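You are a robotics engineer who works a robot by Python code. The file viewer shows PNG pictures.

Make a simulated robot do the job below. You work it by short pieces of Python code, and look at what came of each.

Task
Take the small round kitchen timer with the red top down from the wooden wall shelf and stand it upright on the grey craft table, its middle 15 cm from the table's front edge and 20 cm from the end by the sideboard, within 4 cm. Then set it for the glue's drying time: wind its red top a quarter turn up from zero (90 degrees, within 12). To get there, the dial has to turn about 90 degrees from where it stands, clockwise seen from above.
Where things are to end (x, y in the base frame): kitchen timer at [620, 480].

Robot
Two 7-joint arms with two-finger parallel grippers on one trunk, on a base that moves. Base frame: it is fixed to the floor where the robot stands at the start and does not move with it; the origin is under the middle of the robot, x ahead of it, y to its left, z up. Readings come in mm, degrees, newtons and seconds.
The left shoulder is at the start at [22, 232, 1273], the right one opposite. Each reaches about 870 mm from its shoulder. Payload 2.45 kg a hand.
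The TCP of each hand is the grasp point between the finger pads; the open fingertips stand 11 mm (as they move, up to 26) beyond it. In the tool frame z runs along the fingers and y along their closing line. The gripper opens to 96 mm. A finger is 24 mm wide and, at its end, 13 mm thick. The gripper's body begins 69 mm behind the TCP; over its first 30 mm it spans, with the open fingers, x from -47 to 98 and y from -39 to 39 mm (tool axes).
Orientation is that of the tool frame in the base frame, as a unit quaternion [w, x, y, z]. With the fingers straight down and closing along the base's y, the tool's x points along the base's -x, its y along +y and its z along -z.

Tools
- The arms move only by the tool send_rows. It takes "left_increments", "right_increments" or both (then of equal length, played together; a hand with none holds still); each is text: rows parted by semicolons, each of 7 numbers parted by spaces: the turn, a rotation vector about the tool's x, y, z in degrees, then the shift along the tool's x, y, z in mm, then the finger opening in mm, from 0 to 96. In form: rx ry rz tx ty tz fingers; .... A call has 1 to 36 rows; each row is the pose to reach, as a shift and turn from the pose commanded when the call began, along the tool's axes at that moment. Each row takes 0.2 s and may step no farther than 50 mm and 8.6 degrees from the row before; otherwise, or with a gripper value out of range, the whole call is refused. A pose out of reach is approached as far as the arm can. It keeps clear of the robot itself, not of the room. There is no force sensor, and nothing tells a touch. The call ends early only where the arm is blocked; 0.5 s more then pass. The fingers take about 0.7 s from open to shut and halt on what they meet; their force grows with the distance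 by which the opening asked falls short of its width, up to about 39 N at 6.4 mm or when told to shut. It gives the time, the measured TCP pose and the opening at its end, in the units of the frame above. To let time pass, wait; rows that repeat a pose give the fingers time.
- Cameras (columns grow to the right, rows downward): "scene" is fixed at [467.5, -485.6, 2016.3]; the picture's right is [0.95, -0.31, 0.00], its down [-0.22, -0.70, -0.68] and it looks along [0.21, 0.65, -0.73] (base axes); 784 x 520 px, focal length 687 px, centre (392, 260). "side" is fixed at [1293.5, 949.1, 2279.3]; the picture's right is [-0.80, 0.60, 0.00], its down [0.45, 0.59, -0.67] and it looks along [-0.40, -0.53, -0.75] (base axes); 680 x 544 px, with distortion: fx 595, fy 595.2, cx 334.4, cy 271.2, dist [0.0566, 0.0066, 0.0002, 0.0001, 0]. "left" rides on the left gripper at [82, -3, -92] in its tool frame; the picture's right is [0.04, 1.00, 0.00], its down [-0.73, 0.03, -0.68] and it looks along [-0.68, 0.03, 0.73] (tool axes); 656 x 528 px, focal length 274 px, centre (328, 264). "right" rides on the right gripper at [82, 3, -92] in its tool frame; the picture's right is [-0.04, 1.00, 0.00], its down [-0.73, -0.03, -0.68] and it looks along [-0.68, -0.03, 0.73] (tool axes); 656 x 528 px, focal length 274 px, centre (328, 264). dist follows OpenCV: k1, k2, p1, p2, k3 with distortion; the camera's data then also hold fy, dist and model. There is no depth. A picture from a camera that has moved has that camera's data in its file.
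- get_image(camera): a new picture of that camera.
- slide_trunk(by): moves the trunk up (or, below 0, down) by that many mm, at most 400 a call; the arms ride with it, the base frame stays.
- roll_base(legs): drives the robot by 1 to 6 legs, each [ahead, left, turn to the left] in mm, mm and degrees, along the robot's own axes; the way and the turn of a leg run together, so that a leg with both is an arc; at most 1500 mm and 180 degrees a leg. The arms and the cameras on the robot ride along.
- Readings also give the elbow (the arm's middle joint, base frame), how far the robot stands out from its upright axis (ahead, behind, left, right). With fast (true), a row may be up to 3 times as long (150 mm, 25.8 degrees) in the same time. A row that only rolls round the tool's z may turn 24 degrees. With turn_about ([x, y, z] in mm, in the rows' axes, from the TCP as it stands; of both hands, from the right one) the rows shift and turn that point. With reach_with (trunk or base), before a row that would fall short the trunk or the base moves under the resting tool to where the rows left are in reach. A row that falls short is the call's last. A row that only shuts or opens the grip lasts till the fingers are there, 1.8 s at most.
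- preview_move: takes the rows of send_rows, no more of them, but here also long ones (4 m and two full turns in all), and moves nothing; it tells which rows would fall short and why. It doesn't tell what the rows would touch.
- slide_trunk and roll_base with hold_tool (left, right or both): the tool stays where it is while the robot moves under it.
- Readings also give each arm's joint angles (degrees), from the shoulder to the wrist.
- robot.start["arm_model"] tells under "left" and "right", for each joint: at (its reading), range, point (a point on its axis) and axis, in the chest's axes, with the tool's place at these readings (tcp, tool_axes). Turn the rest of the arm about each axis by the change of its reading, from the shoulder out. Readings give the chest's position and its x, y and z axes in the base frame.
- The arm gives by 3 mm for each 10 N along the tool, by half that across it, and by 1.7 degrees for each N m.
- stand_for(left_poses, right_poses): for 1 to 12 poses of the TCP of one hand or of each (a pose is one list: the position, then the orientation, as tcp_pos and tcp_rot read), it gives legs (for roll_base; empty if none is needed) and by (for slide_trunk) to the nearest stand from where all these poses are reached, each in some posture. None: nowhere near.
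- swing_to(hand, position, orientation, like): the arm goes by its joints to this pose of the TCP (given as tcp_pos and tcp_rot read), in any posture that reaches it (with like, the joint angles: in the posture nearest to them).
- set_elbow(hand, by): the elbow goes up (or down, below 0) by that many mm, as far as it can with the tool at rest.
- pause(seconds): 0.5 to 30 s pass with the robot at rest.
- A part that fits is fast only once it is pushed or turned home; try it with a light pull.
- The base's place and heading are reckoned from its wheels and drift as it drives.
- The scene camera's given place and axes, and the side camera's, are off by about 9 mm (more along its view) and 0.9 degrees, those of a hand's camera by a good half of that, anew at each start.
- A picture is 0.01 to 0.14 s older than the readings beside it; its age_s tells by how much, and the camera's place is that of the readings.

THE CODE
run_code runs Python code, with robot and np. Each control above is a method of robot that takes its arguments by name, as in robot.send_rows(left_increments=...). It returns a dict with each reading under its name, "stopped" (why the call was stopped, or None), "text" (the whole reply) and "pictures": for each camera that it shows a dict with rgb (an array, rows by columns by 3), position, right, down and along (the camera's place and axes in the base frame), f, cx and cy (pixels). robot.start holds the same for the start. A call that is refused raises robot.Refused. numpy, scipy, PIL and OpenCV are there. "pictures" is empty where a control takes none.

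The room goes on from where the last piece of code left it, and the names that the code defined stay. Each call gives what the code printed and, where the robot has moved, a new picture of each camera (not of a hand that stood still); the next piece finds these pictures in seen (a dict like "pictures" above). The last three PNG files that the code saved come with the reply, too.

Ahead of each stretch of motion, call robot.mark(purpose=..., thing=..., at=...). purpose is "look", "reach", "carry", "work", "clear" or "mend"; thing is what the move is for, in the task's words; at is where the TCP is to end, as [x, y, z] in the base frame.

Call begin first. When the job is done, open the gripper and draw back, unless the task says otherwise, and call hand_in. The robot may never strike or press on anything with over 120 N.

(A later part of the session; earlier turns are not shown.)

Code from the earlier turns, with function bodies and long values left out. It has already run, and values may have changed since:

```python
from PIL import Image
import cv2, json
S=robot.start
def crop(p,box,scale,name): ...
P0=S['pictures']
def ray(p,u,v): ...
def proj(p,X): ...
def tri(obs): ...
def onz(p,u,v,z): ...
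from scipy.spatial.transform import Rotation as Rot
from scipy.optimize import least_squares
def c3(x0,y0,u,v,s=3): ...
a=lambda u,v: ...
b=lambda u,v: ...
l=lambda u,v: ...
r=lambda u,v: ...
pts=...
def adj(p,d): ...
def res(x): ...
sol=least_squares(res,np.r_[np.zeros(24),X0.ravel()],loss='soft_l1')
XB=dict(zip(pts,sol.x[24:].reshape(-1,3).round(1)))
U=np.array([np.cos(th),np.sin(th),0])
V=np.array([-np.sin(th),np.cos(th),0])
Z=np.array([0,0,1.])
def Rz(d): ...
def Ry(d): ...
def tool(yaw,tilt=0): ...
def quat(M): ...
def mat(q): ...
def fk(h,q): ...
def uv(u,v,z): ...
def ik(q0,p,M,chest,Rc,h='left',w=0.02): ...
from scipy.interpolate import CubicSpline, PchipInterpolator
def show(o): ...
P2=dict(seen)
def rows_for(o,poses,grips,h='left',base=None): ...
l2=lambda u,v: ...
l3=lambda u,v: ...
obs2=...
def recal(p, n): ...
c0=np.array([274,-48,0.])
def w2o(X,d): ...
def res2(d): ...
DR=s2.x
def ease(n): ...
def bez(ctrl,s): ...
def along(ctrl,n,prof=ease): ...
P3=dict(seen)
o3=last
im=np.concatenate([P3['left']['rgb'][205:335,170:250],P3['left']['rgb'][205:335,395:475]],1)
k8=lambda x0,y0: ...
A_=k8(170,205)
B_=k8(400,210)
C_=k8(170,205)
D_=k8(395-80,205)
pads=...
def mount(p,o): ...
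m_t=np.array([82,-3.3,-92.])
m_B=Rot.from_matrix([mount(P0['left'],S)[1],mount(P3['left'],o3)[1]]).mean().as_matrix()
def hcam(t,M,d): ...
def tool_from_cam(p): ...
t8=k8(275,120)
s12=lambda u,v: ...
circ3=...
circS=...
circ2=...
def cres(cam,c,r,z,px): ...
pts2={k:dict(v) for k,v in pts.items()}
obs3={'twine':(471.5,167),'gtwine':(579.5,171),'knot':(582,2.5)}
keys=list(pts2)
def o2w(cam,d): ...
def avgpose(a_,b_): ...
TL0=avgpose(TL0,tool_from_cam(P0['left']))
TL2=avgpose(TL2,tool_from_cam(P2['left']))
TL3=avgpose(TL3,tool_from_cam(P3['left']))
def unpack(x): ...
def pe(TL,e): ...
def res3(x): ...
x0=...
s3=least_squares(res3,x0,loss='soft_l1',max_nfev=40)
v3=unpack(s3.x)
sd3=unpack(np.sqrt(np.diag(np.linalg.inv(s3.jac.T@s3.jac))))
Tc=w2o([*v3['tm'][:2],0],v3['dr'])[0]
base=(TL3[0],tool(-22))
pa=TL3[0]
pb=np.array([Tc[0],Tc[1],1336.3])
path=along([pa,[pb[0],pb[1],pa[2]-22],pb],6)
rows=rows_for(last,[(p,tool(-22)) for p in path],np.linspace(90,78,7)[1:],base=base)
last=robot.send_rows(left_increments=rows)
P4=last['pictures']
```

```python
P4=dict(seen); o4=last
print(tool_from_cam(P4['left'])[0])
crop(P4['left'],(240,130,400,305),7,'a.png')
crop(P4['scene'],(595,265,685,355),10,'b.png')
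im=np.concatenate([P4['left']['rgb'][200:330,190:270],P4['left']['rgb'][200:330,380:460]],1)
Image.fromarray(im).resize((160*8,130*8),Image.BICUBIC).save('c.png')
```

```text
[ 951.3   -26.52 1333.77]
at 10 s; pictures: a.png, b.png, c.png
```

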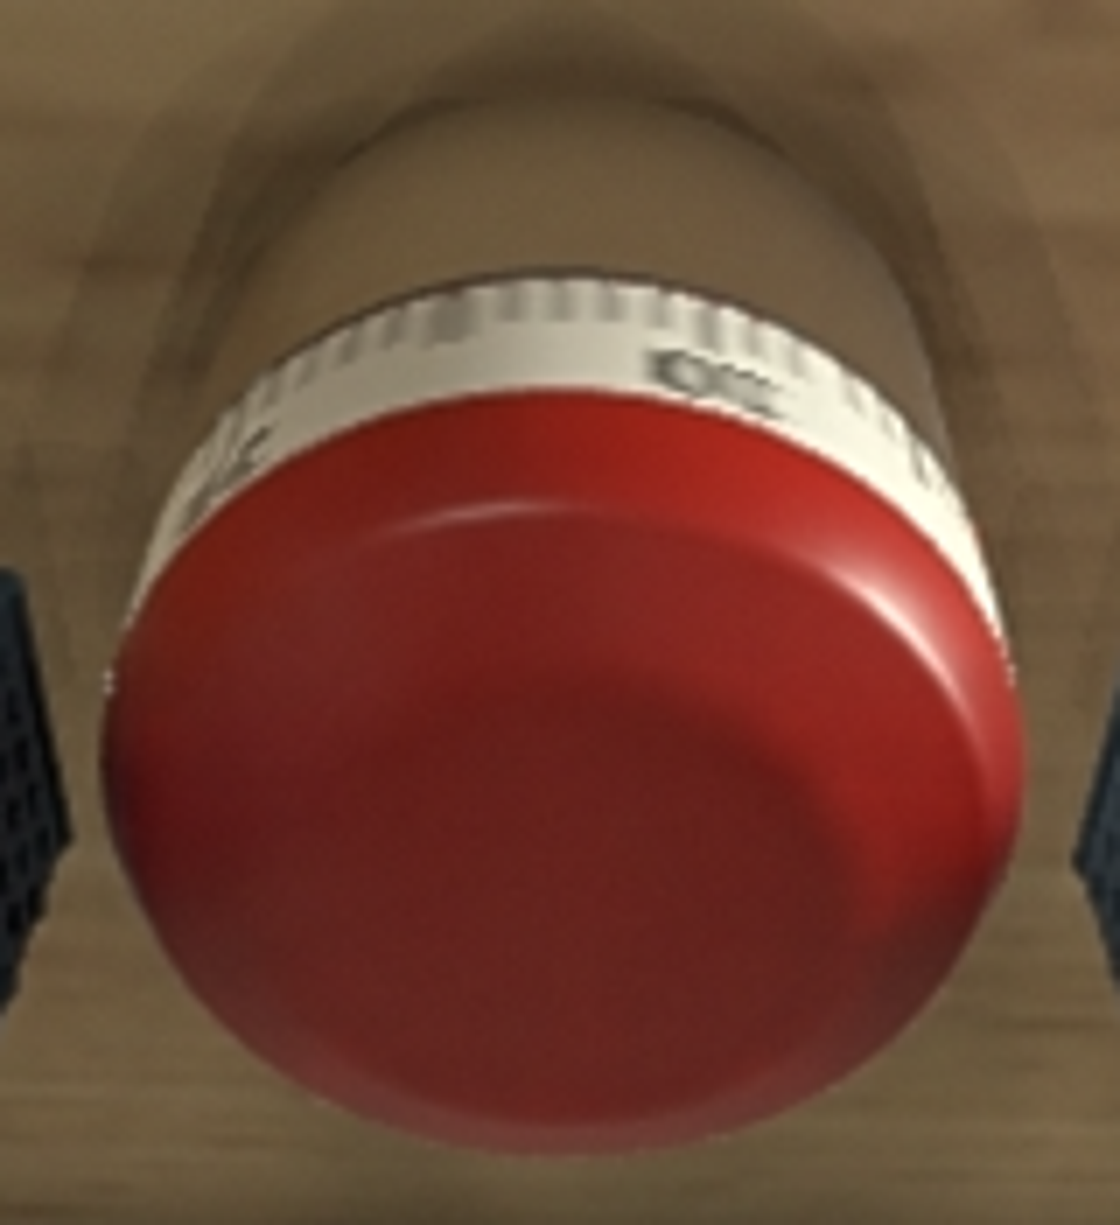

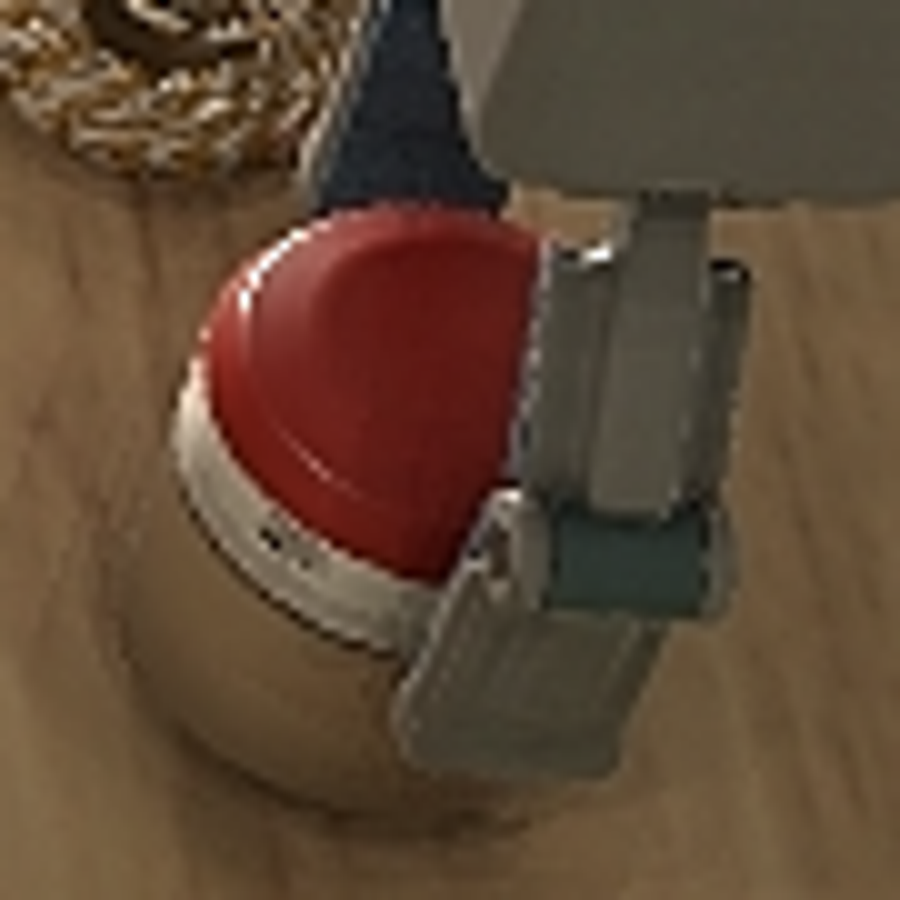

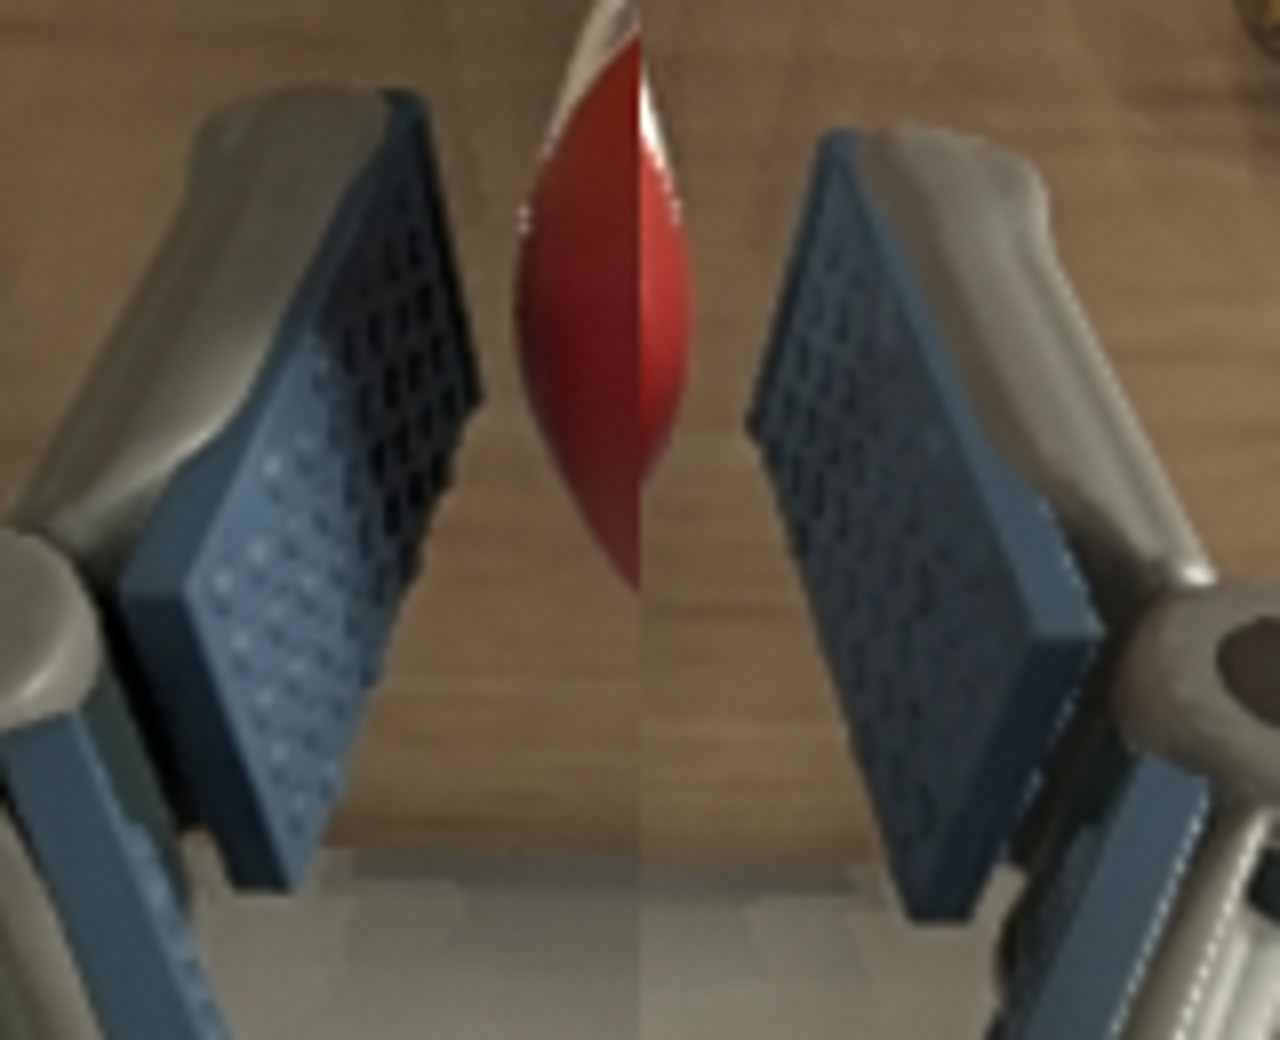

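```python
t7=lambda u,v:(240+u/7,130+v/7)
circ4={'rb':[t7(*x) for x in[(190,456),(260,377),(350,320),(450,286),(560,275),(660,286),(760,317),(850,372),(930,455)]],
       'rt':[t7(*x) for x in[(135,620),(200,535),(290,457),(400,408),(550,386),(680,403),(800,448),(900,519),(975,610)]],
       'b':[t7(*x) for x in[(250,265),(330,170),(440,110),(560,92),(690,108),(790,162),(870,245)]]}
E_=k8(190,200);F_=k8(300,200)
pads.append((77.8,{(-1,1,0):E_(424,96),(-1,-1,0):E_(484,400),(-1,1,1):E_(187,597),(-1,-1,1):E_(295,890),(1,1,0):F_(824,135),(1,-1,0):F_(747,423),(1,1,1):F_(1033,636),(1,-1,1):F_(912,921)}))
TL4=avgpose((np.array(o4['left_tcp_pos']),mat(o4['left_tcp_rot'])),tool_from_cam(P4['left']))
def res4(x):
    v=unpack(x[7:]); out=list(res3(x[7:])); e=x[:6]
    c4=o2w(hcam(*pe(TL4,e),v['h']),v['dr']); cx_,cy_,r_,zb,zrb,zrt,rb=v['tm']
    for k,px in circ4.items(): out+=list(cres(c4,(cx_,cy_),rb if k=='b' else r_,{'b':zb,'rb':zrb,'rt':zrt}[k],px)/(1.5 if k=='b' else 0.4))
    hc=hcam(np.zeros(3),np.eye(3),v['h']); w0,w1,ln,z2,dy=v['pad']; g,d=pads[2]
    for (sy,sx,bs),p_ in d.items(): out+=list((proj(hc,[sx*(w1 if bs else w0),sy*(g/2+dy*bs),x[6]-ln*bs])[0]-p_)/0.7)
    return np.array(out+list(e[:3]/0.8)+list(e[3:]/0.15))
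s4=least_squares(res4,np.r_[np.zeros(6),17,s3.x],loss='soft_l1',max_nfev=30); v4=unpack(s4.x[7:])
print(s4.x[:7]); 
for k in('h','dr','pad','tm'): print(k,v4[k])
t4,M4=pe(TL4,s4.x[:6]); Tc=w2o([*v4['tm'][:2],0],v4['dr'])[0]
for n,z in zip(('base','ring bottom','ring top'),v4['tm'][3:6]): print(n,M4.T@(np.array([Tc[0],Tc[1],z])-t4))
def unwrap(cam,rgb,c,r,z0,z1,a0,a1,s=12):
    aa=np.radians(np.linspace(a0,a1,int(np.radians(a1-a0)*r*s))); zz=np.linspace(z1,z0,int((z1-z0)*s))
    A,Zz=np.meshgrid(aa,zz); q=proj(cam,np.c_[c[0]+r*np.cos(A.ravel()),c[1]+r*np.sin(A.ravel()),Zz.ravel()])-0.5
    im=cv2.remap(rgb,q[:,0].reshape(A.shape).astype('f4'),q[:,1].reshape(A.shape).astype('f4'),cv2.INTER_CUBIC)
    im=np.ascontiguousarray(np.vstack([im,np.full((26,im.shape[1],3),255,'u1')]))
    for a_ in range(int(np.ceil(a0/10)*10),int(a1)+1,10):
        x=int((a_-a0)/(a1-a0)*(im.shape[1]-1)); cv2.line(im,(x,im.shape[0]-26),(x,im.shape[0]-18),(0,0,0)); cv2.putText(im,str(a_),(x-14,im.shape[0]-4),0,0.42,(0,0,0))
    return im
tm=v4['tm']; c4=o2w(hcam(t4,M4,v4['h']),v4['dr'])
ims=[unwrap(c4,P4['left']['rgb'],tm[:2],tm[2],tm[4]-14,tm[5]+4,75,245),
     unwrap(adj(P0['side'],v4['sd']),P0['side']['rgb'],tm[:2],tm[2],tm[4]-14,tm[5]+4,-15,155),
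     unwrap(adj(P0['scene'],v4['sc']),P0['scene']['rgb'],tm[:2],tm[2],tm[4]-14,tm[5]+4,140,310)]
Image.fromarray(np.vstack(ims)).save('a.png')
```

```text
[ 0.59 -0.21 -0.   -0.   -0.03  0.   18.06]
h [ 3.16  2.38 -4.19 -0.1  -0.22  0.17]
dr [-0.07  1.14  1.16]
pad [11.88 11.2  41.96 13.11  1.53]
tm [ 949.91  -41.05   30.71 1276.47 1310.91 1326.25   30.63]
base [ 1.95 -1.37 56.91]
ring bottom [ 1.91 -1.31 22.47]
ring top [ 1.89 -1.28  7.12]
at 10 s; pictures: a.png
```

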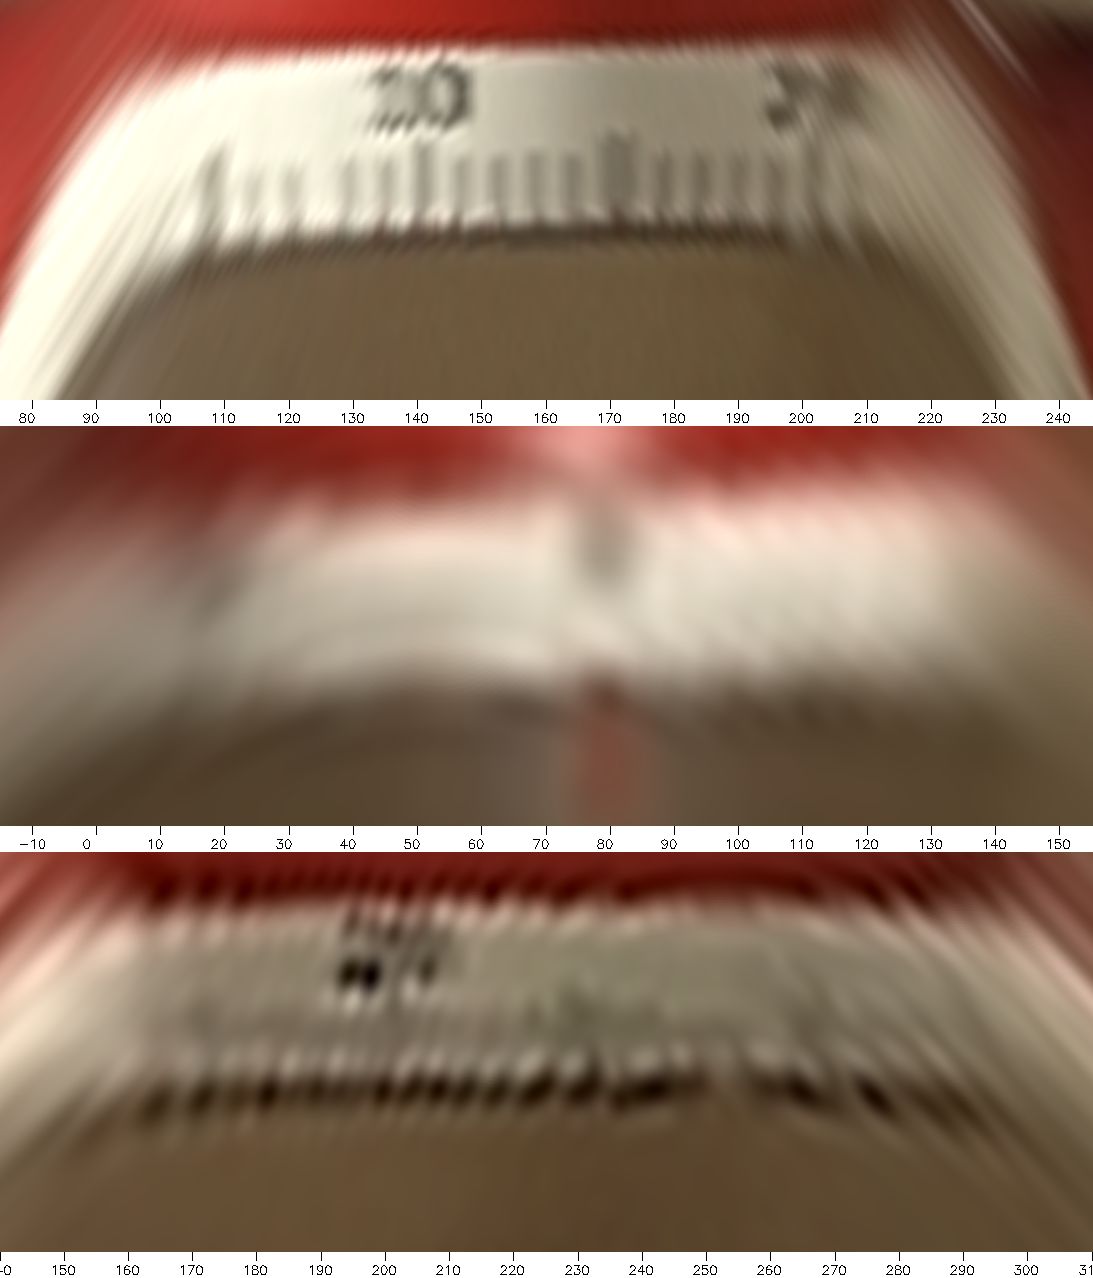

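```python
robot.mark(purpose='reach',thing='kitchen timer',at=[950,-26,1338])
last=robot.send_rows(left_increments='0 0 0 1.9 -1.3 -5 72; 0 0 0 1.9 -1.3 -5 66; 0 0 0 1.9 -1.3 -5 50'); show(last)
```

```text
time: 11.1
left_tcp_pos: [948.5, -27.1, 1339.1]
left_tcp_rot: [0.0, 0.191, 0.982, 0.001]
left_grip_width: 62.0
left_joint angles: [118.5, 26.6, -122.2, 55.2, -59.3, 90.4, -158.6]
left_elbow: [693.9, 171.1, 1532.6]
right_tcp_pos: [514.6, -249.8, 1612.7]
right_tcp_rot: [-0.001, 0.191, 0.982, 0.001]
right_grip_width: 96.2
right_joint angles: [147.4, 26.1, -89.9, 85.9, -36.5, 115.0, -107.3]
right_elbow: [319.0, -451.0, 1666.7]
left joints allow a turn about the tool's z of: [10.0, -330.0]
trunk travel left (down, up): [-560.0, 7.0]
robot x, y, heading: [274.3, -48.3, -22.0]
stands out: [666.0, 305.0, 443.0, 421.0]
chest position: [277.7, -49.4, 1392.1]
chest axes: [[0.9274, -0.374, -0.0032], [0.374, 0.9274, -0.0008], [0.0032, -0.0004, 1.0]]
at 11 s; pictures: scene, left, side
```

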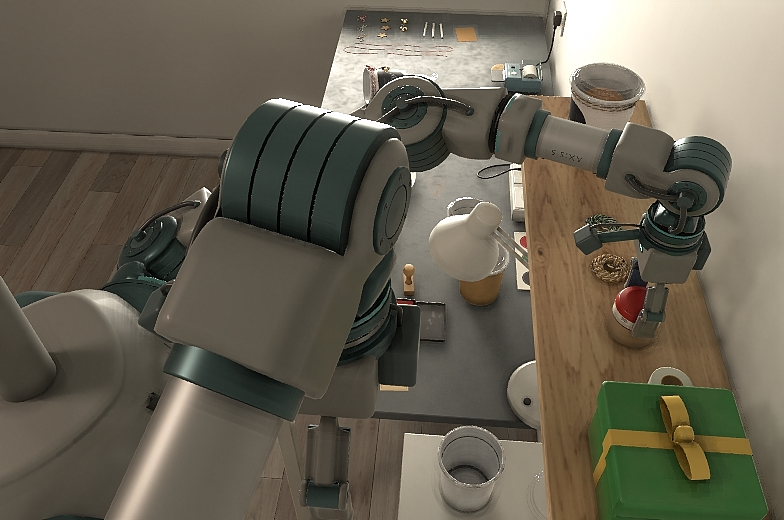

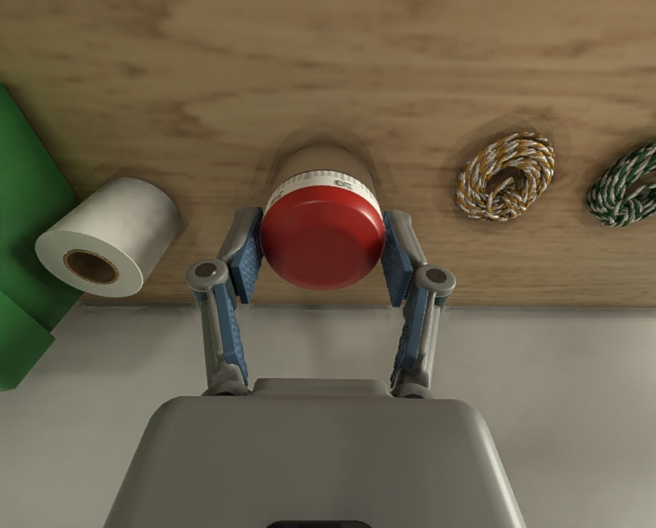

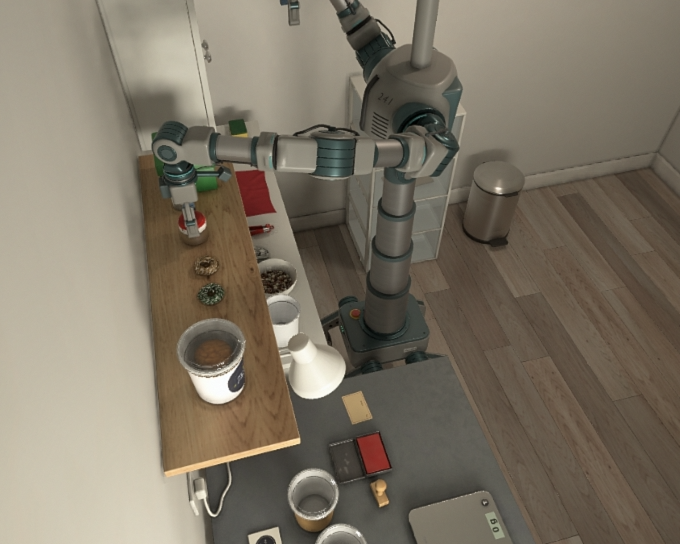

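```python
P5=dict(seen); o5=last
crop(P5['left'],(220,130,430,310),6,'a.png')
chest=np.array(last['chest position']); Rc=np.array(last['chest axes']).T
G=np.array([609.,489.,813.5])
print('G uv',G@U,G@V,'shoulder',(chest+Rc@[16.7,232,1.3])@np.c_[U,V,Z])
def ik_sw(p,M,j3,q0):
    pc=Rc.T@(p-chest); Mc=Rc.T@M
    def f(q):
        t,Rm,_=fk('left',q); return np.r_[t-pc,200*Rot.from_matrix(Rm@Mc.T).as_rotvec(),q[2]-j3]
    s=least_squares(f,q0); return s.x,np.linalg.norm(s.fun)
q=np.array([40,60,-120,75,-100,20,-90.])
for j3 in(-145,-130,-110,-90,-70,-50,-30):
    q,e=ik_sw(G,tool(60),j3,q); el=chest+Rc@fk('left',q)[2][3]; print(q.round(0),round(e,1),(el@np.c_[U,V,Z]).round(0))
TL5=avgpose((np.array(o5['left_tcp_pos']),mat(o5['left_tcp_rot'])),tool_from_cam(P5['left']))
pa=TL5[0]; ua,va=pa@U,pa@V
def carry(yaw,n=27,zend=45):
    W=np.array([[ua,va,pa[2]],[ua-8,va,pa[2]+22],[ua-60,va+2,pa[2]+36],[750,va+15,pa[2]+32],[655,va+55,pa[2]-15],[575,440,1170],[485,570,1000],[405,668,895],[G@U,G@V,G[2]+zend]])
    d=np.r_[0,np.cumsum(np.linalg.norm(np.diff(W,axis=0),axis=1))]; cs=CubicSpline(d,W,bc_type='natural')
    vel=np.minimum(1,np.minimum((np.arange(n)+.6)/4.5,(n-np.arange(n)-.4)/4.5)); s=np.cumsum(vel)/vel.sum()
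    pts_=[uv(*cs(x*d[-1])) for x in s]
    ys=np.clip((s-0.10)/0.88,0,1); ys=0.5*ys+0.5*(ys*ys*(3-2*ys))
    return pts_,-22+(yaw+22)*ys
base=(pa,tool(-22))
for yaw in(50,70,90,110):
    pts_,ys=carry(yaw)
    poses=[(p,tool(y)) for p,y in zip(pts_,ys)]+[(G,tool(yaw))]+[(G,tool(yaw-k)) for k in(20,40,60,80,100)]
    pv=robot.preview_move(left_increments=rows_for(last,poses,[50]*len(poses),base=base))
    print(yaw,np.linalg.norm(np.diff(pts_,axis=0),axis=1).max(),np.diff(ys).max(),pv['text'])
print({k:v for k,v in pv.items() if k!='pictures'})
q=np.array(last['left_joint angles'])
for p,y in zip(*carry(70)):
    q,e=ik(q,p,tool(y),chest,Rc); print((p@np.c_[U,V,Z]).round(0),round(y),q.round(0),round(e,1))
```

```text
G uv 377.8986564872578 683.5163534438116 shoulder [ 291.02  291.76 1393.16]
[  59.   80. -145.   79.  -40.    7. -140.] 0.0 [ 344.  627. 1331.]
[  48.   82. -130.   79.  -57.   10. -126.] 0.0 [ 329.  628. 1330.]
[  31.   83. -110.   79.  -67.   12. -119.] 0.0 [ 316.  629. 1327.]
[  13.   83.  -90.   79.  -73.   14. -116.] 0.0 [ 305.  629. 1325.]
[  -4.   83.  -70.   79.  -78.   16. -113.] 0.0 [ 295.  629. 1322.]
[ -21.   82.  -50.   79.  -82.   19. -112.] 0.0 [ 282.  628. 1318.]
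[ -36.   79.  -30.   79.  -88.   23. -111.] 0.0 [ 262.  625. 1311.]
50 41.442447406042874 4.496330344422063 left hand would fall short: row 31, 32, 33 (row 31: joint 7 at its end (1 is at the shoulder); short by 0.0 mm and 12.0 degrees; another posture of the arm reaches the last pose; with reach_with the robot looks for a place from which the rows are in reach)
70 41.442447406042874 5.745310995650414 left hand would fall short: row 32, 33 (row 32: joint 7 at its end (1 is at the shoulder); short by 2.0 mm and 4.0 degrees; another posture of the arm reaches the last pose; with reach_with the robot looks for a place from which the rows are in reach)
90 41.442447406042874 6.994291646878764 left hand would fall short: row 33 (row 33: joint 7 at its end (1 is at the shoulder); short by 1.0 mm and 12.0 degrees; another posture of the arm reaches the last pose; with reach_with the robot looks for a place from which the rows are in reach)
110 41.442447406042874 8.243272298107122 every row is in reach
{'stopped': None, 'text': 'every row is in reach', 'every row is in reach': ''}
[ 886.  334. 1345.] -22 [ 117.   26. -120.   53.  -61.   92. -159.] 0.0
[ 882.  334. 1358.] -22 [ 118.   27. -118.   54.  -62.   94. -158.] 0.0
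[ 866.  335. 1371.] -22 [ 120.   29. -116.   59.  -63.   95. -156.] 0.0
[ 832.  336. 1375.] -22 [ 123.   35. -115.   70.  -64.   95. -150.] 0.0
[ 791.  340. 1375.] -21 [ 126.   42. -114.   83.  -65.   95. -142.] 0.0
[ 754.  348. 1372.] -18 [ 128.   48. -113.   92.  -65.   95. -135.] 0.0
[ 718.  361. 1362.] -14 [ 129.   54. -113.  101.  -66.   96. -128.] 0.0
[ 684.  376. 1346.] -10 [ 130.   61. -113.  109.  -68.   96. -122.] 0.0
[ 654.  390. 1324.] -5 [ 130.   67. -113.  116.  -71.   96. -116.] 0.0
[ 631.  402. 1295.] 0 [ 128.   73. -113.  122.  -74.   96. -111.] 0.0
[ 612.  412. 1262.] 5 [ 124.   78. -113.  127.  -78.   95. -106.] 0.0
[ 596.  421. 1226.] 10 [ 120.   83. -114.  130.  -84.   92. -101.] 0.0
[ 583.  432. 1190.] 16 [ 115.   87. -115.  132.  -89.   89.  -97.] 0.0
[ 569.  446. 1155.] 22 [ 109.   91. -116.  133.  -94.   86.  -94.] 0.0
[ 555.  464. 1123.] 27 [ 104.   94. -117.  133.  -99.   82.  -92.] 0.0
[ 541.  484. 1093.] 33 [  99.   98. -117.  131. -103.   77.  -90.] 0.0
[ 525.  507. 1064.] 39 [  95.  101. -119.  129. -106.   72.  -88.] 0.0
[ 510.  531. 1037.] 44 [  91.  103. -120.  126. -108.   67.  -87.] 0.0
[ 493.  557. 1012.] 49 [  87.  104. -121.  121. -109.   61.  -87.] 0.0
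[476. 584. 987.] 54 [  83.  105. -122.  117. -108.   55.  -87.] 0.0
[458. 611. 963.] 59 [  80.  104. -124.  111. -106.   48.  -87.] 0.0
[439. 636. 939.] 63 [  76.  103. -126.  105. -103.   41.  -88.] 0.0
[419. 657. 913.] 66 [  72.  100. -129.   99.  -99.   33.  -89.] 0.0
[402. 670. 891.] 68 [  66.   97. -130.   95.  -93.   26.  -91.] 0.0
[389. 678. 873.] 70 [  61.   94. -131.   91.  -87.   21.  -94.] 0.0
[381. 682. 863.] 70 [  57.   92. -129.   89.  -82.   17.  -97.] 0.0
[378. 684. 858.] 70 [  53.   91. -127.   88.  -80.   16.  -99.] 0.0
at 11 s; pictures: scene, side, a.png
```

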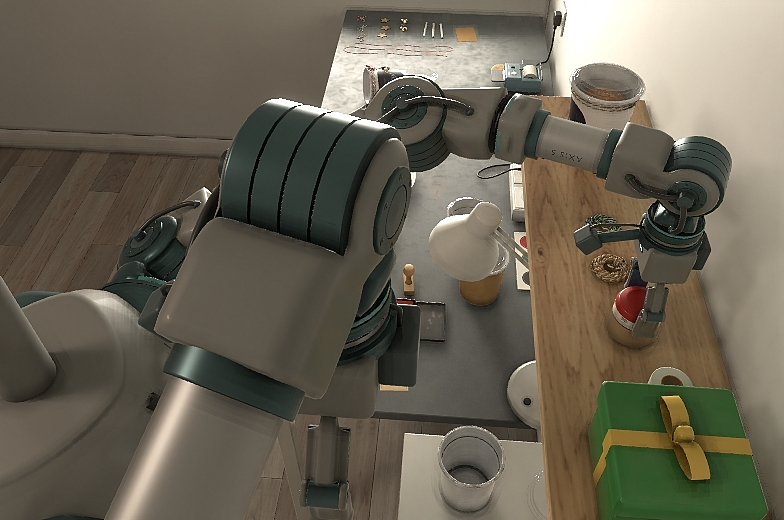

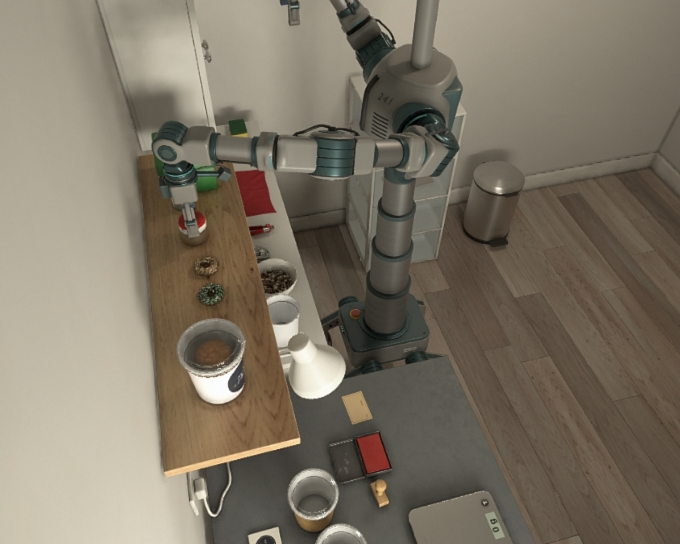

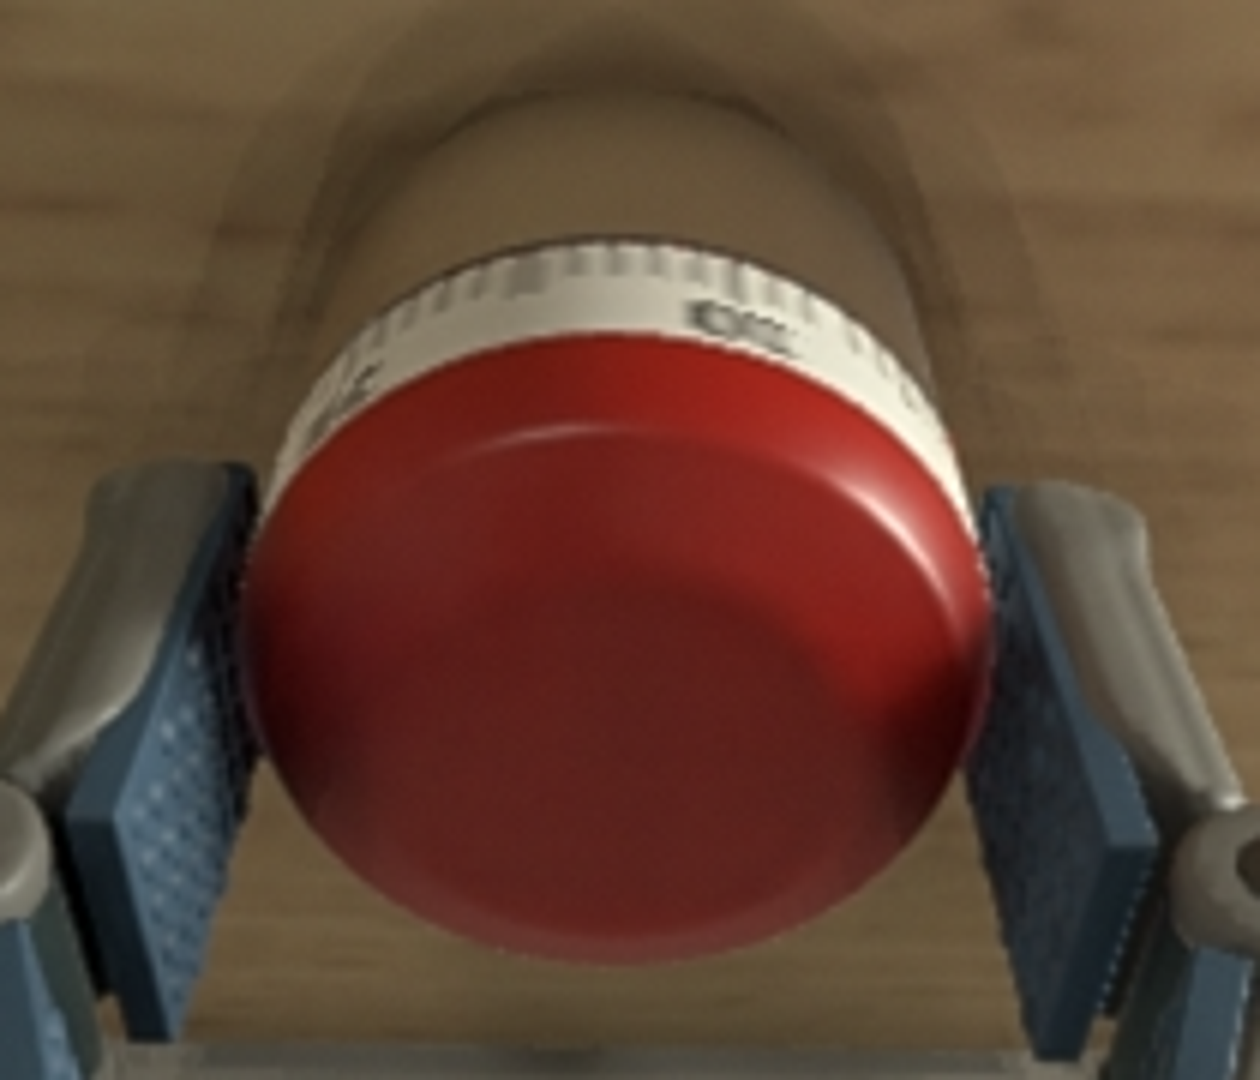

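```python
YAW=115
pts_,ys=carry(YAW,n=29,zend=30)
poses=[(p,tool(y)) for p,y in zip(pts_,ys)]
print(np.diff(ys).max())
ext=poses+[(G,tool(YAW))]+[(G,tool(YAW-k)) for k in(22,44,66,88,105)]
pv=robot.preview_move(left_increments=rows_for(last,ext,[50]*len(ext),base=base)); print(pv['text'])
if 'every row' in pv['text']:
    robot.mark(purpose='carry',thing='kitchen timer',at=[609,489,813])
    last=robot.send_rows(left_increments=rows_for(last,poses,[50]*len(poses),base=base)); show(last); print(pts_[-1],quat(tool(YAW)))
```

```text
7.864690150140049
every row is in reach
time: 17.9
left_tcp_pos: [612.0, 491.0, 844.8]
left_tcp_rot: [-0.001, 0.843, -0.538, -0.001]
left_grip_width: 62.0
left_joint angles: [58.7, 88.9, -134.5, 85.8, -76.8, 14.6, -56.0]
left_elbow: [515.3, 469.9, 1359.7]
right_tcp_pos: [514.0, -249.9, 1613.5]
right_tcp_rot: [-0.001, 0.191, 0.982, 0.001]
right_grip_width: 96.2
right_joint angles: [147.2, 26.3, -90.0, 85.4, -36.8, 115.3, -107.9]
right_elbow: [318.1, -450.9, 1660.4]
left joints allow a turn about the tool's z of: [110.0, -230.0]
trunk travel left (down, up): [-560.0, 7.0]
robot x, y, heading: [274.3, -48.3, -22.0]
stands out: [346.0, 308.0, 673.0, 419.0]
chest position: [276.0, -47.3, 1390.0]
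chest axes: [[0.9274, -0.374, -0.0013], [0.374, 0.9274, -0.0031], [0.0024, 0.0024, 1.0]]
[609.  489.  843.5] [0.0, 0.8433914458128857, -0.5372996083468239, 0.0]
at 18 s; pictures: scene, left, side
```

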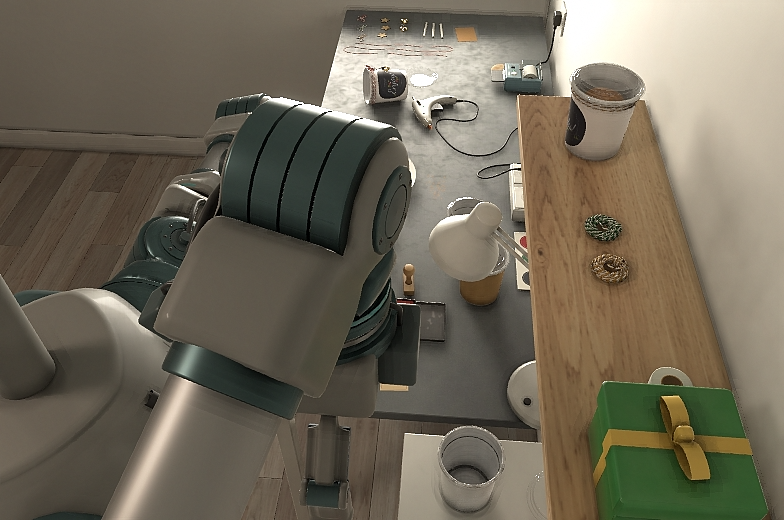

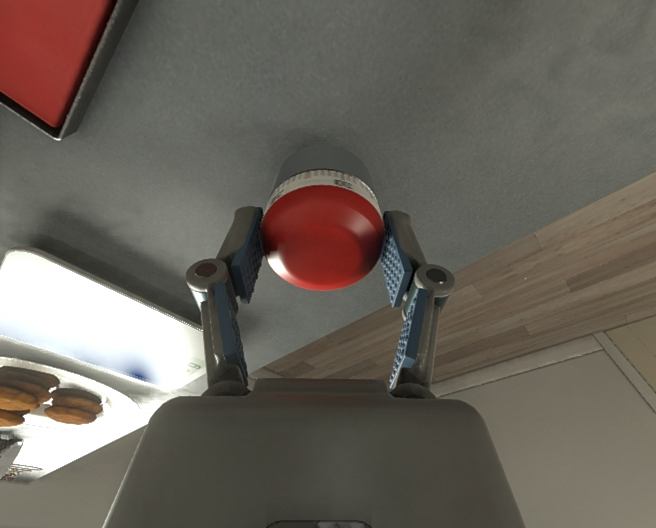

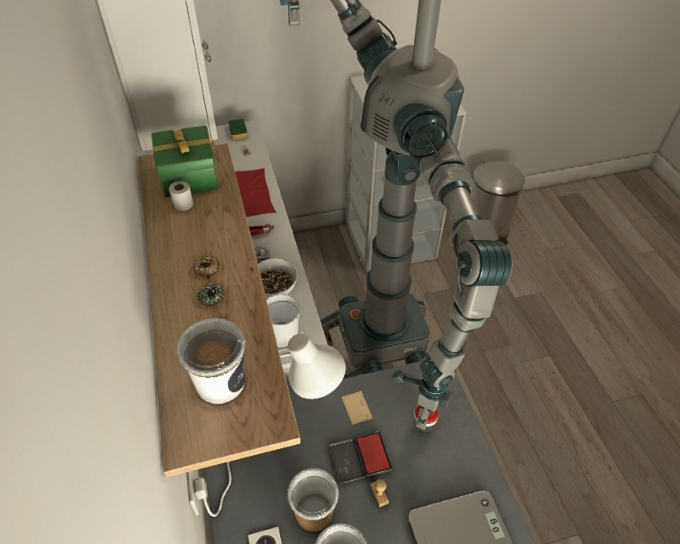

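```python
P6=dict(seen); o6=last
TL6=avgpose((np.array(o6['left_tcp_pos']),mat(o6['left_tcp_rot'])),tool_from_cam(P6['left'])); print(TL6[0],TL6[1])
c6=o2w(hcam(*TL6,v4['h']),v4['dr']); XW=dict(zip(keys,v4['X']))
UVZ=np.c_[U,V,Z]; zt=np.mean([XW['card%d'%i][2] for i in(1,2,3,4)]); print('zt',zt,'corner',XW['tcorner']@UVZ)
for px in((655,173.5),(460,267),(252,372)): print(onz(c6,*px,zt)@UVZ)
tw=Rz(-v4['dr'][2])@(TL6[0]-c0-[*v4['dr'][:2],0])+c0; print('tcp world',tw,tw@UVZ-XW['tcorner']@UVZ)
cS=adj(P0['scene'],v4['sc']); cD=adj(P0['side'],v4['sd']); cL2=o2w(hcam(*TL2,v4['h']),v4['dr'])
crop(P6['left'],(0,60,140,160),7,'a.png'); crop(P6['side'],(320,360,470,500),7,'b.png'); crop(P6['left'],(220,130,430,310),5,'c.png')
print(proj(cD,tw+[0,0,0]))
pc=tri([(cS,*a(468,355)),(cD,*b(485,566)),(cL2,*l2(821,59))]); print(pc,proj(c6,pc[0]))
```

```text
[611.41 490.7  845.45] [[ 0.42 -0.91  0.  ]
 [-0.91 -0.42  0.  ]
 [-0.   -0.   -1.  ]]
zt 752.9844582105067 corner [239.52 482.99 752.27]
[232.64 506.67 753.  ]
[236.59 650.42 753.  ]
[234.94 971.73 753.  ]
tcp world [622.28 482.63 845.45] [153.08 199.67  93.17]
[[427.31 409.75]]
(array([776.3, 525.8, 767. ]), [0.4, 0.5, 0.7]) [[ 63.83 136.36]]
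at 18 s; pictures: a.png, b.png, c.png
```

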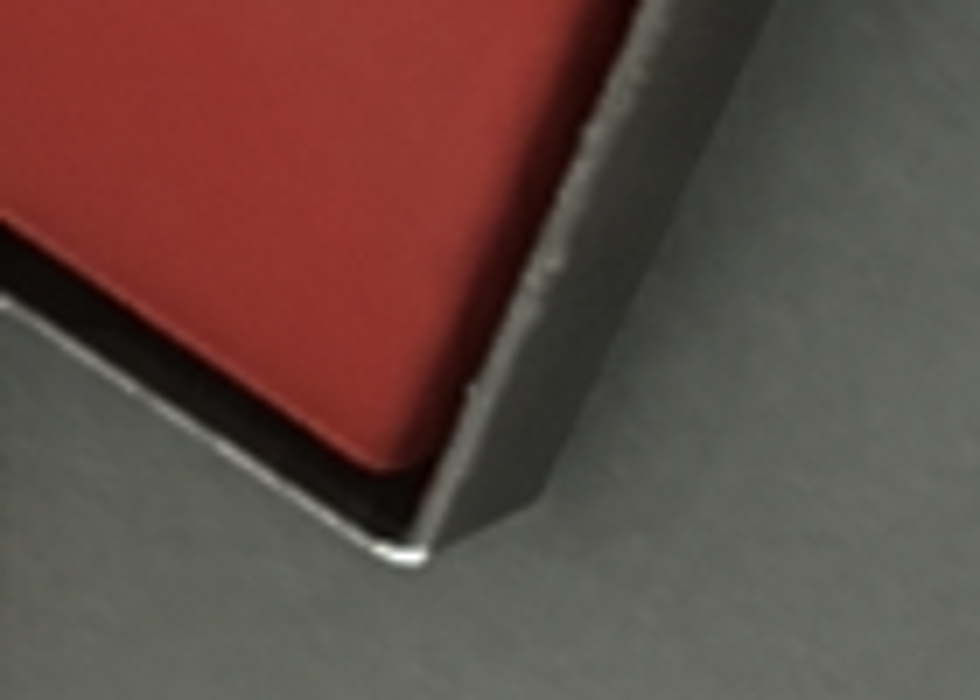

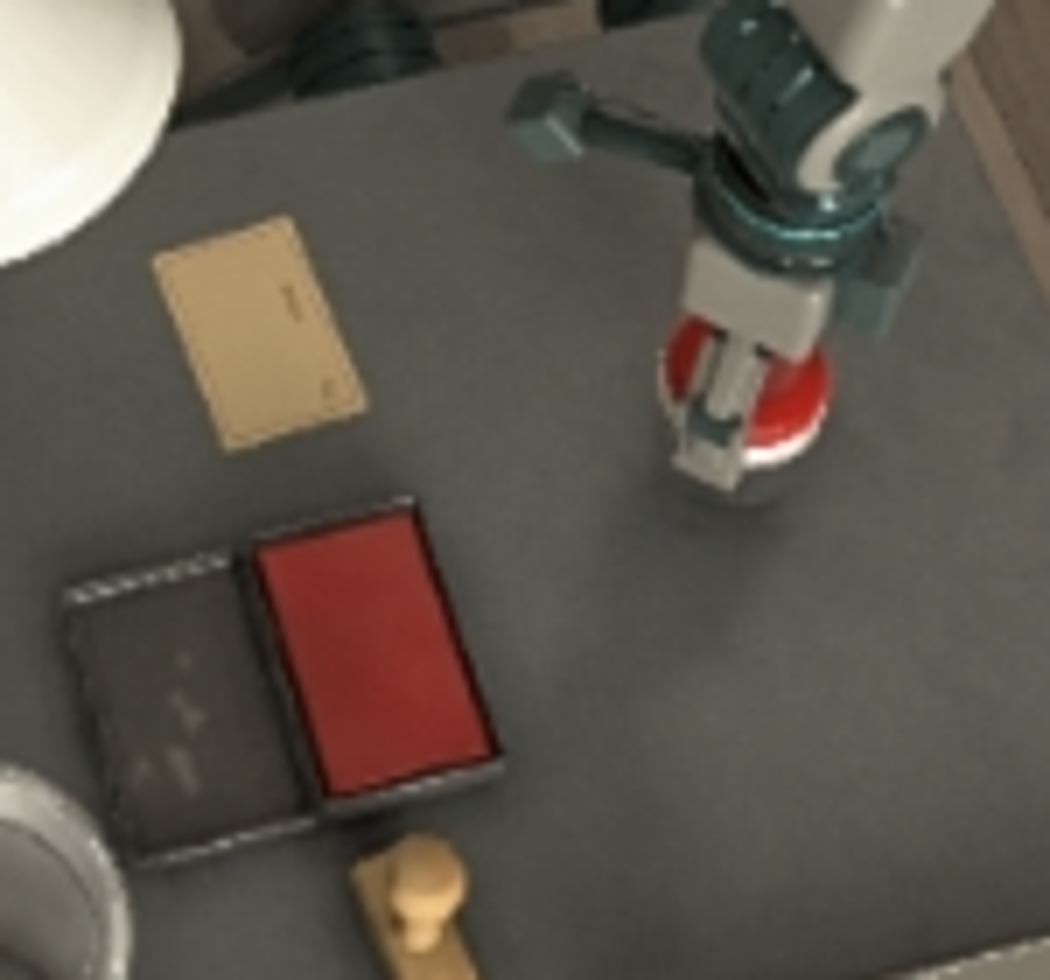

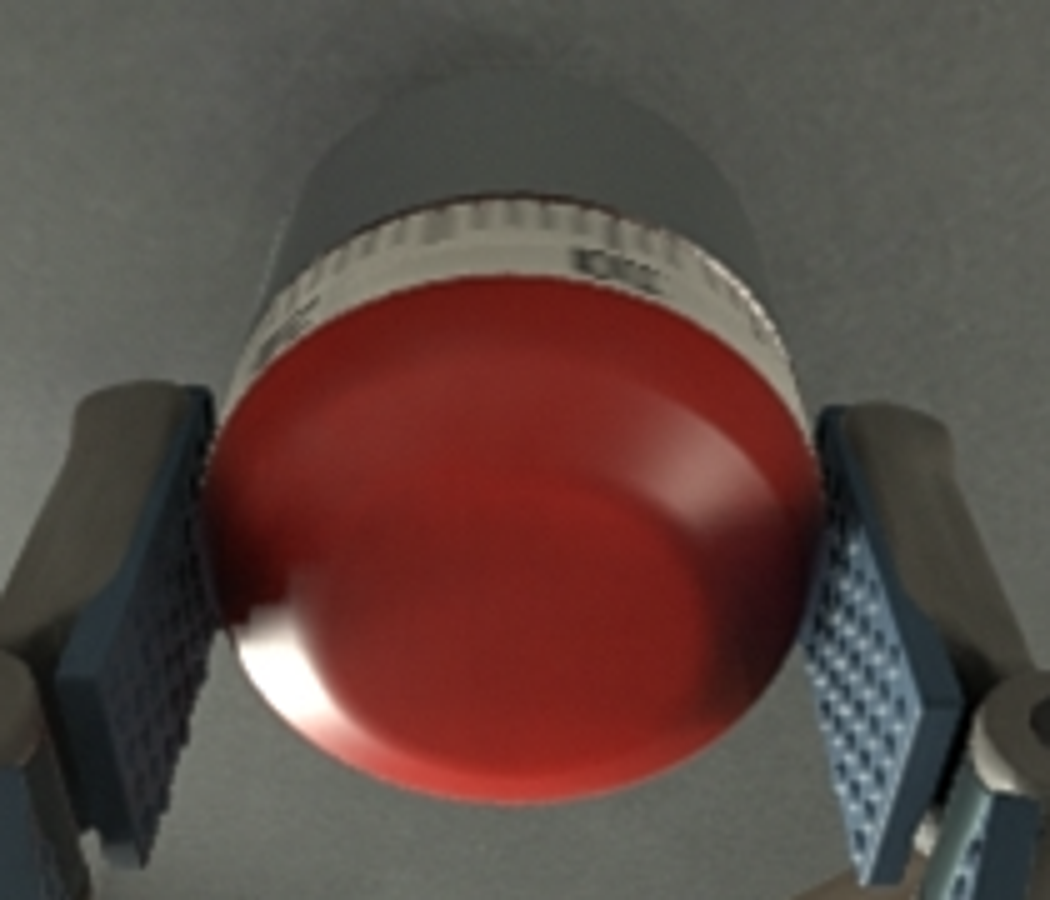

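```python
base=(TL6[0],tool(YAW)); pa=TL6[0]; pb=pa-4*U+[0,0,-32]
poses=[(pa+(pb-pa)*[min(1,1.4*s),min(1,1.4*s),s],tool(YAW)) for s in(0.25,0.58,0.8,0.93,1.0)]
robot.mark(purpose='carry',thing='kitchen timer',at=[round(x) for x in pb])
last=robot.send_rows(left_increments=rows_for(last,poses,[50]*5,base=base)); show(last); print(pb)
```

```text
time: 19.4
left_tcp_pos: [606.9, 492.0, 819.7]
left_tcp_rot: [0.0, 0.844, -0.536, -0.002]
left_grip_width: 62.0
left_joint angles: [46.8, 84.1, -127.2, 80.6, -62.7, 11.1, -67.1]
left_elbow: [532.4, 460.0, 1337.1]
right_tcp_pos: [512.8, -252.4, 1612.2]
right_tcp_rot: [0.0, 0.191, 0.982, 0.002]
right_grip_width: 96.2
right_joint angles: [147.3, 25.6, -90.0, 84.6, -36.8, 115.6, -108.0]
right_elbow: [322.1, -451.5, 1661.7]
left joints allow a turn about the tool's z of: [110.0, -260.0]
trunk travel left (down, up): [-558.0, 8.0]
robot x, y, heading: [274.3, -48.3, -22.0]
stands out: [346.0, 306.0, 677.0, 421.0]
chest position: [274.5, -51.2, 1388.2]
chest axes: [[0.9274, -0.374, -0.0008], [0.374, 0.9274, 0.0005], [0.0006, -0.0008, 1.0]]
[607.71 492.22 813.45]
at 19 s; pictures: scene, left, side
```

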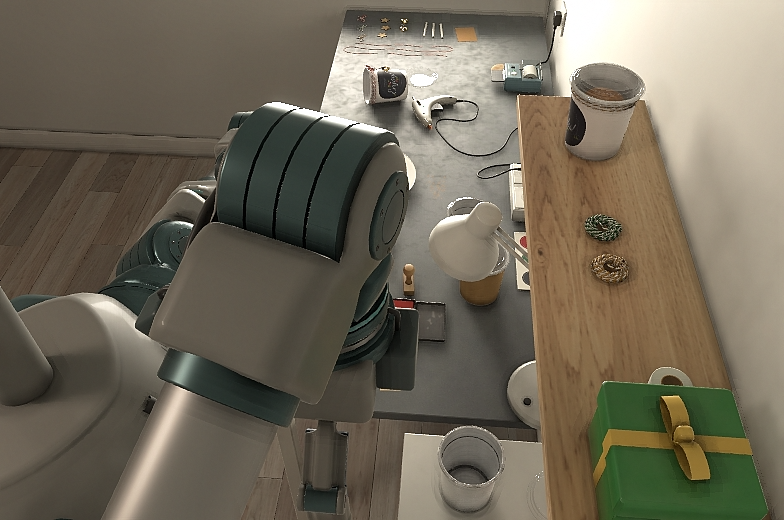

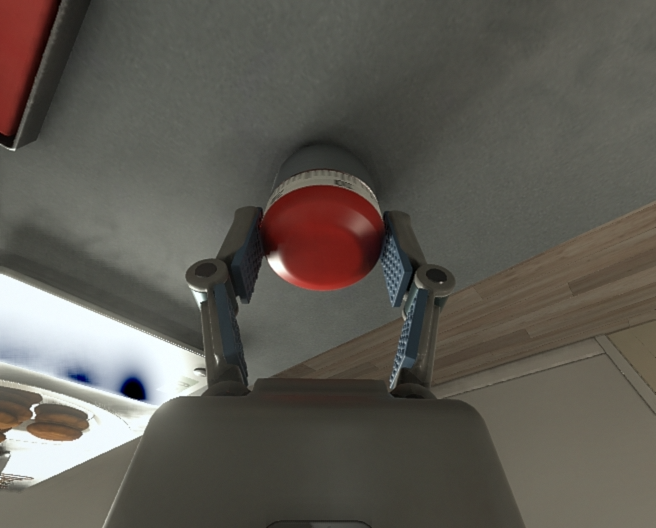

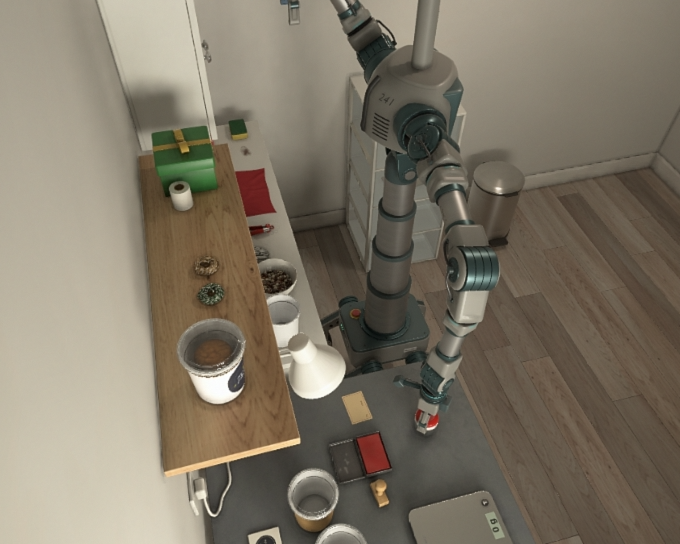

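```python
P7=dict(seen); o7=last
hc=hcam(np.zeros(3),np.eye(3),v4['h'])
def redness(rgb):
    r_=rgb.astype(float); return (r_[...,0]-r_[...,1])/(r_.sum(2)+20)
from scipy.ndimage import map_coordinates
def edge_pts(rgb,cx0=323,cy0=236):
    Rm=redness(rgb); out=[]
    for a_ in np.radians(np.arange(-150,-29,6)):
        rr=np.arange(40,70,0.1); x=cx0+rr*np.cos(a_); y=cy0+rr*np.sin(a_)
        pr=map_coordinates(Rm,[y-.5,x-.5],order=1); thr=(np.median(pr[:40])+0.02)/2; i=np.argmax(pr<thr); out.append((x[i],y[i]))
    return out
for n,P_ in(('open',P4),('grip',P5),('hover',P6),('down',P7)):
    px=edge_pts(P_['left']['rgb'])
    s=least_squares(lambda x:cres(hc,x[:2],30.71,x[2],px),[0,0,12.],loss='soft_l1'); print(n,s.x,s.fun.std())
print(tool_from_cam(P7['left'])[0])
ang=90*np.array([0.03,0.11,0.23,0.38,0.54,0.69,0.82,0.92,0.98,1.0])
wind='; '.join('0 0 %.2f 0 0 0 50'%a_ for a_ in ang)
print(robot.preview_move(left_increments=wind)['text'])
crop(P7['left'],(220,130,430,310),5,'a.png')
```

```text
open [ 2.03 -1.19  6.41] 2.725025728912776
grip [-3.25 -0.53 17.02] 3.1746249243994202
hover [ 0.6  -0.03  9.8 ] 0.10716580097343498
down [ 0.6  -0.02  9.74] 0.11988044825357444
[607.18 492.58 820.9 ]
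every row is in reach
at 19 s; pictures: scene, side, a.png
```

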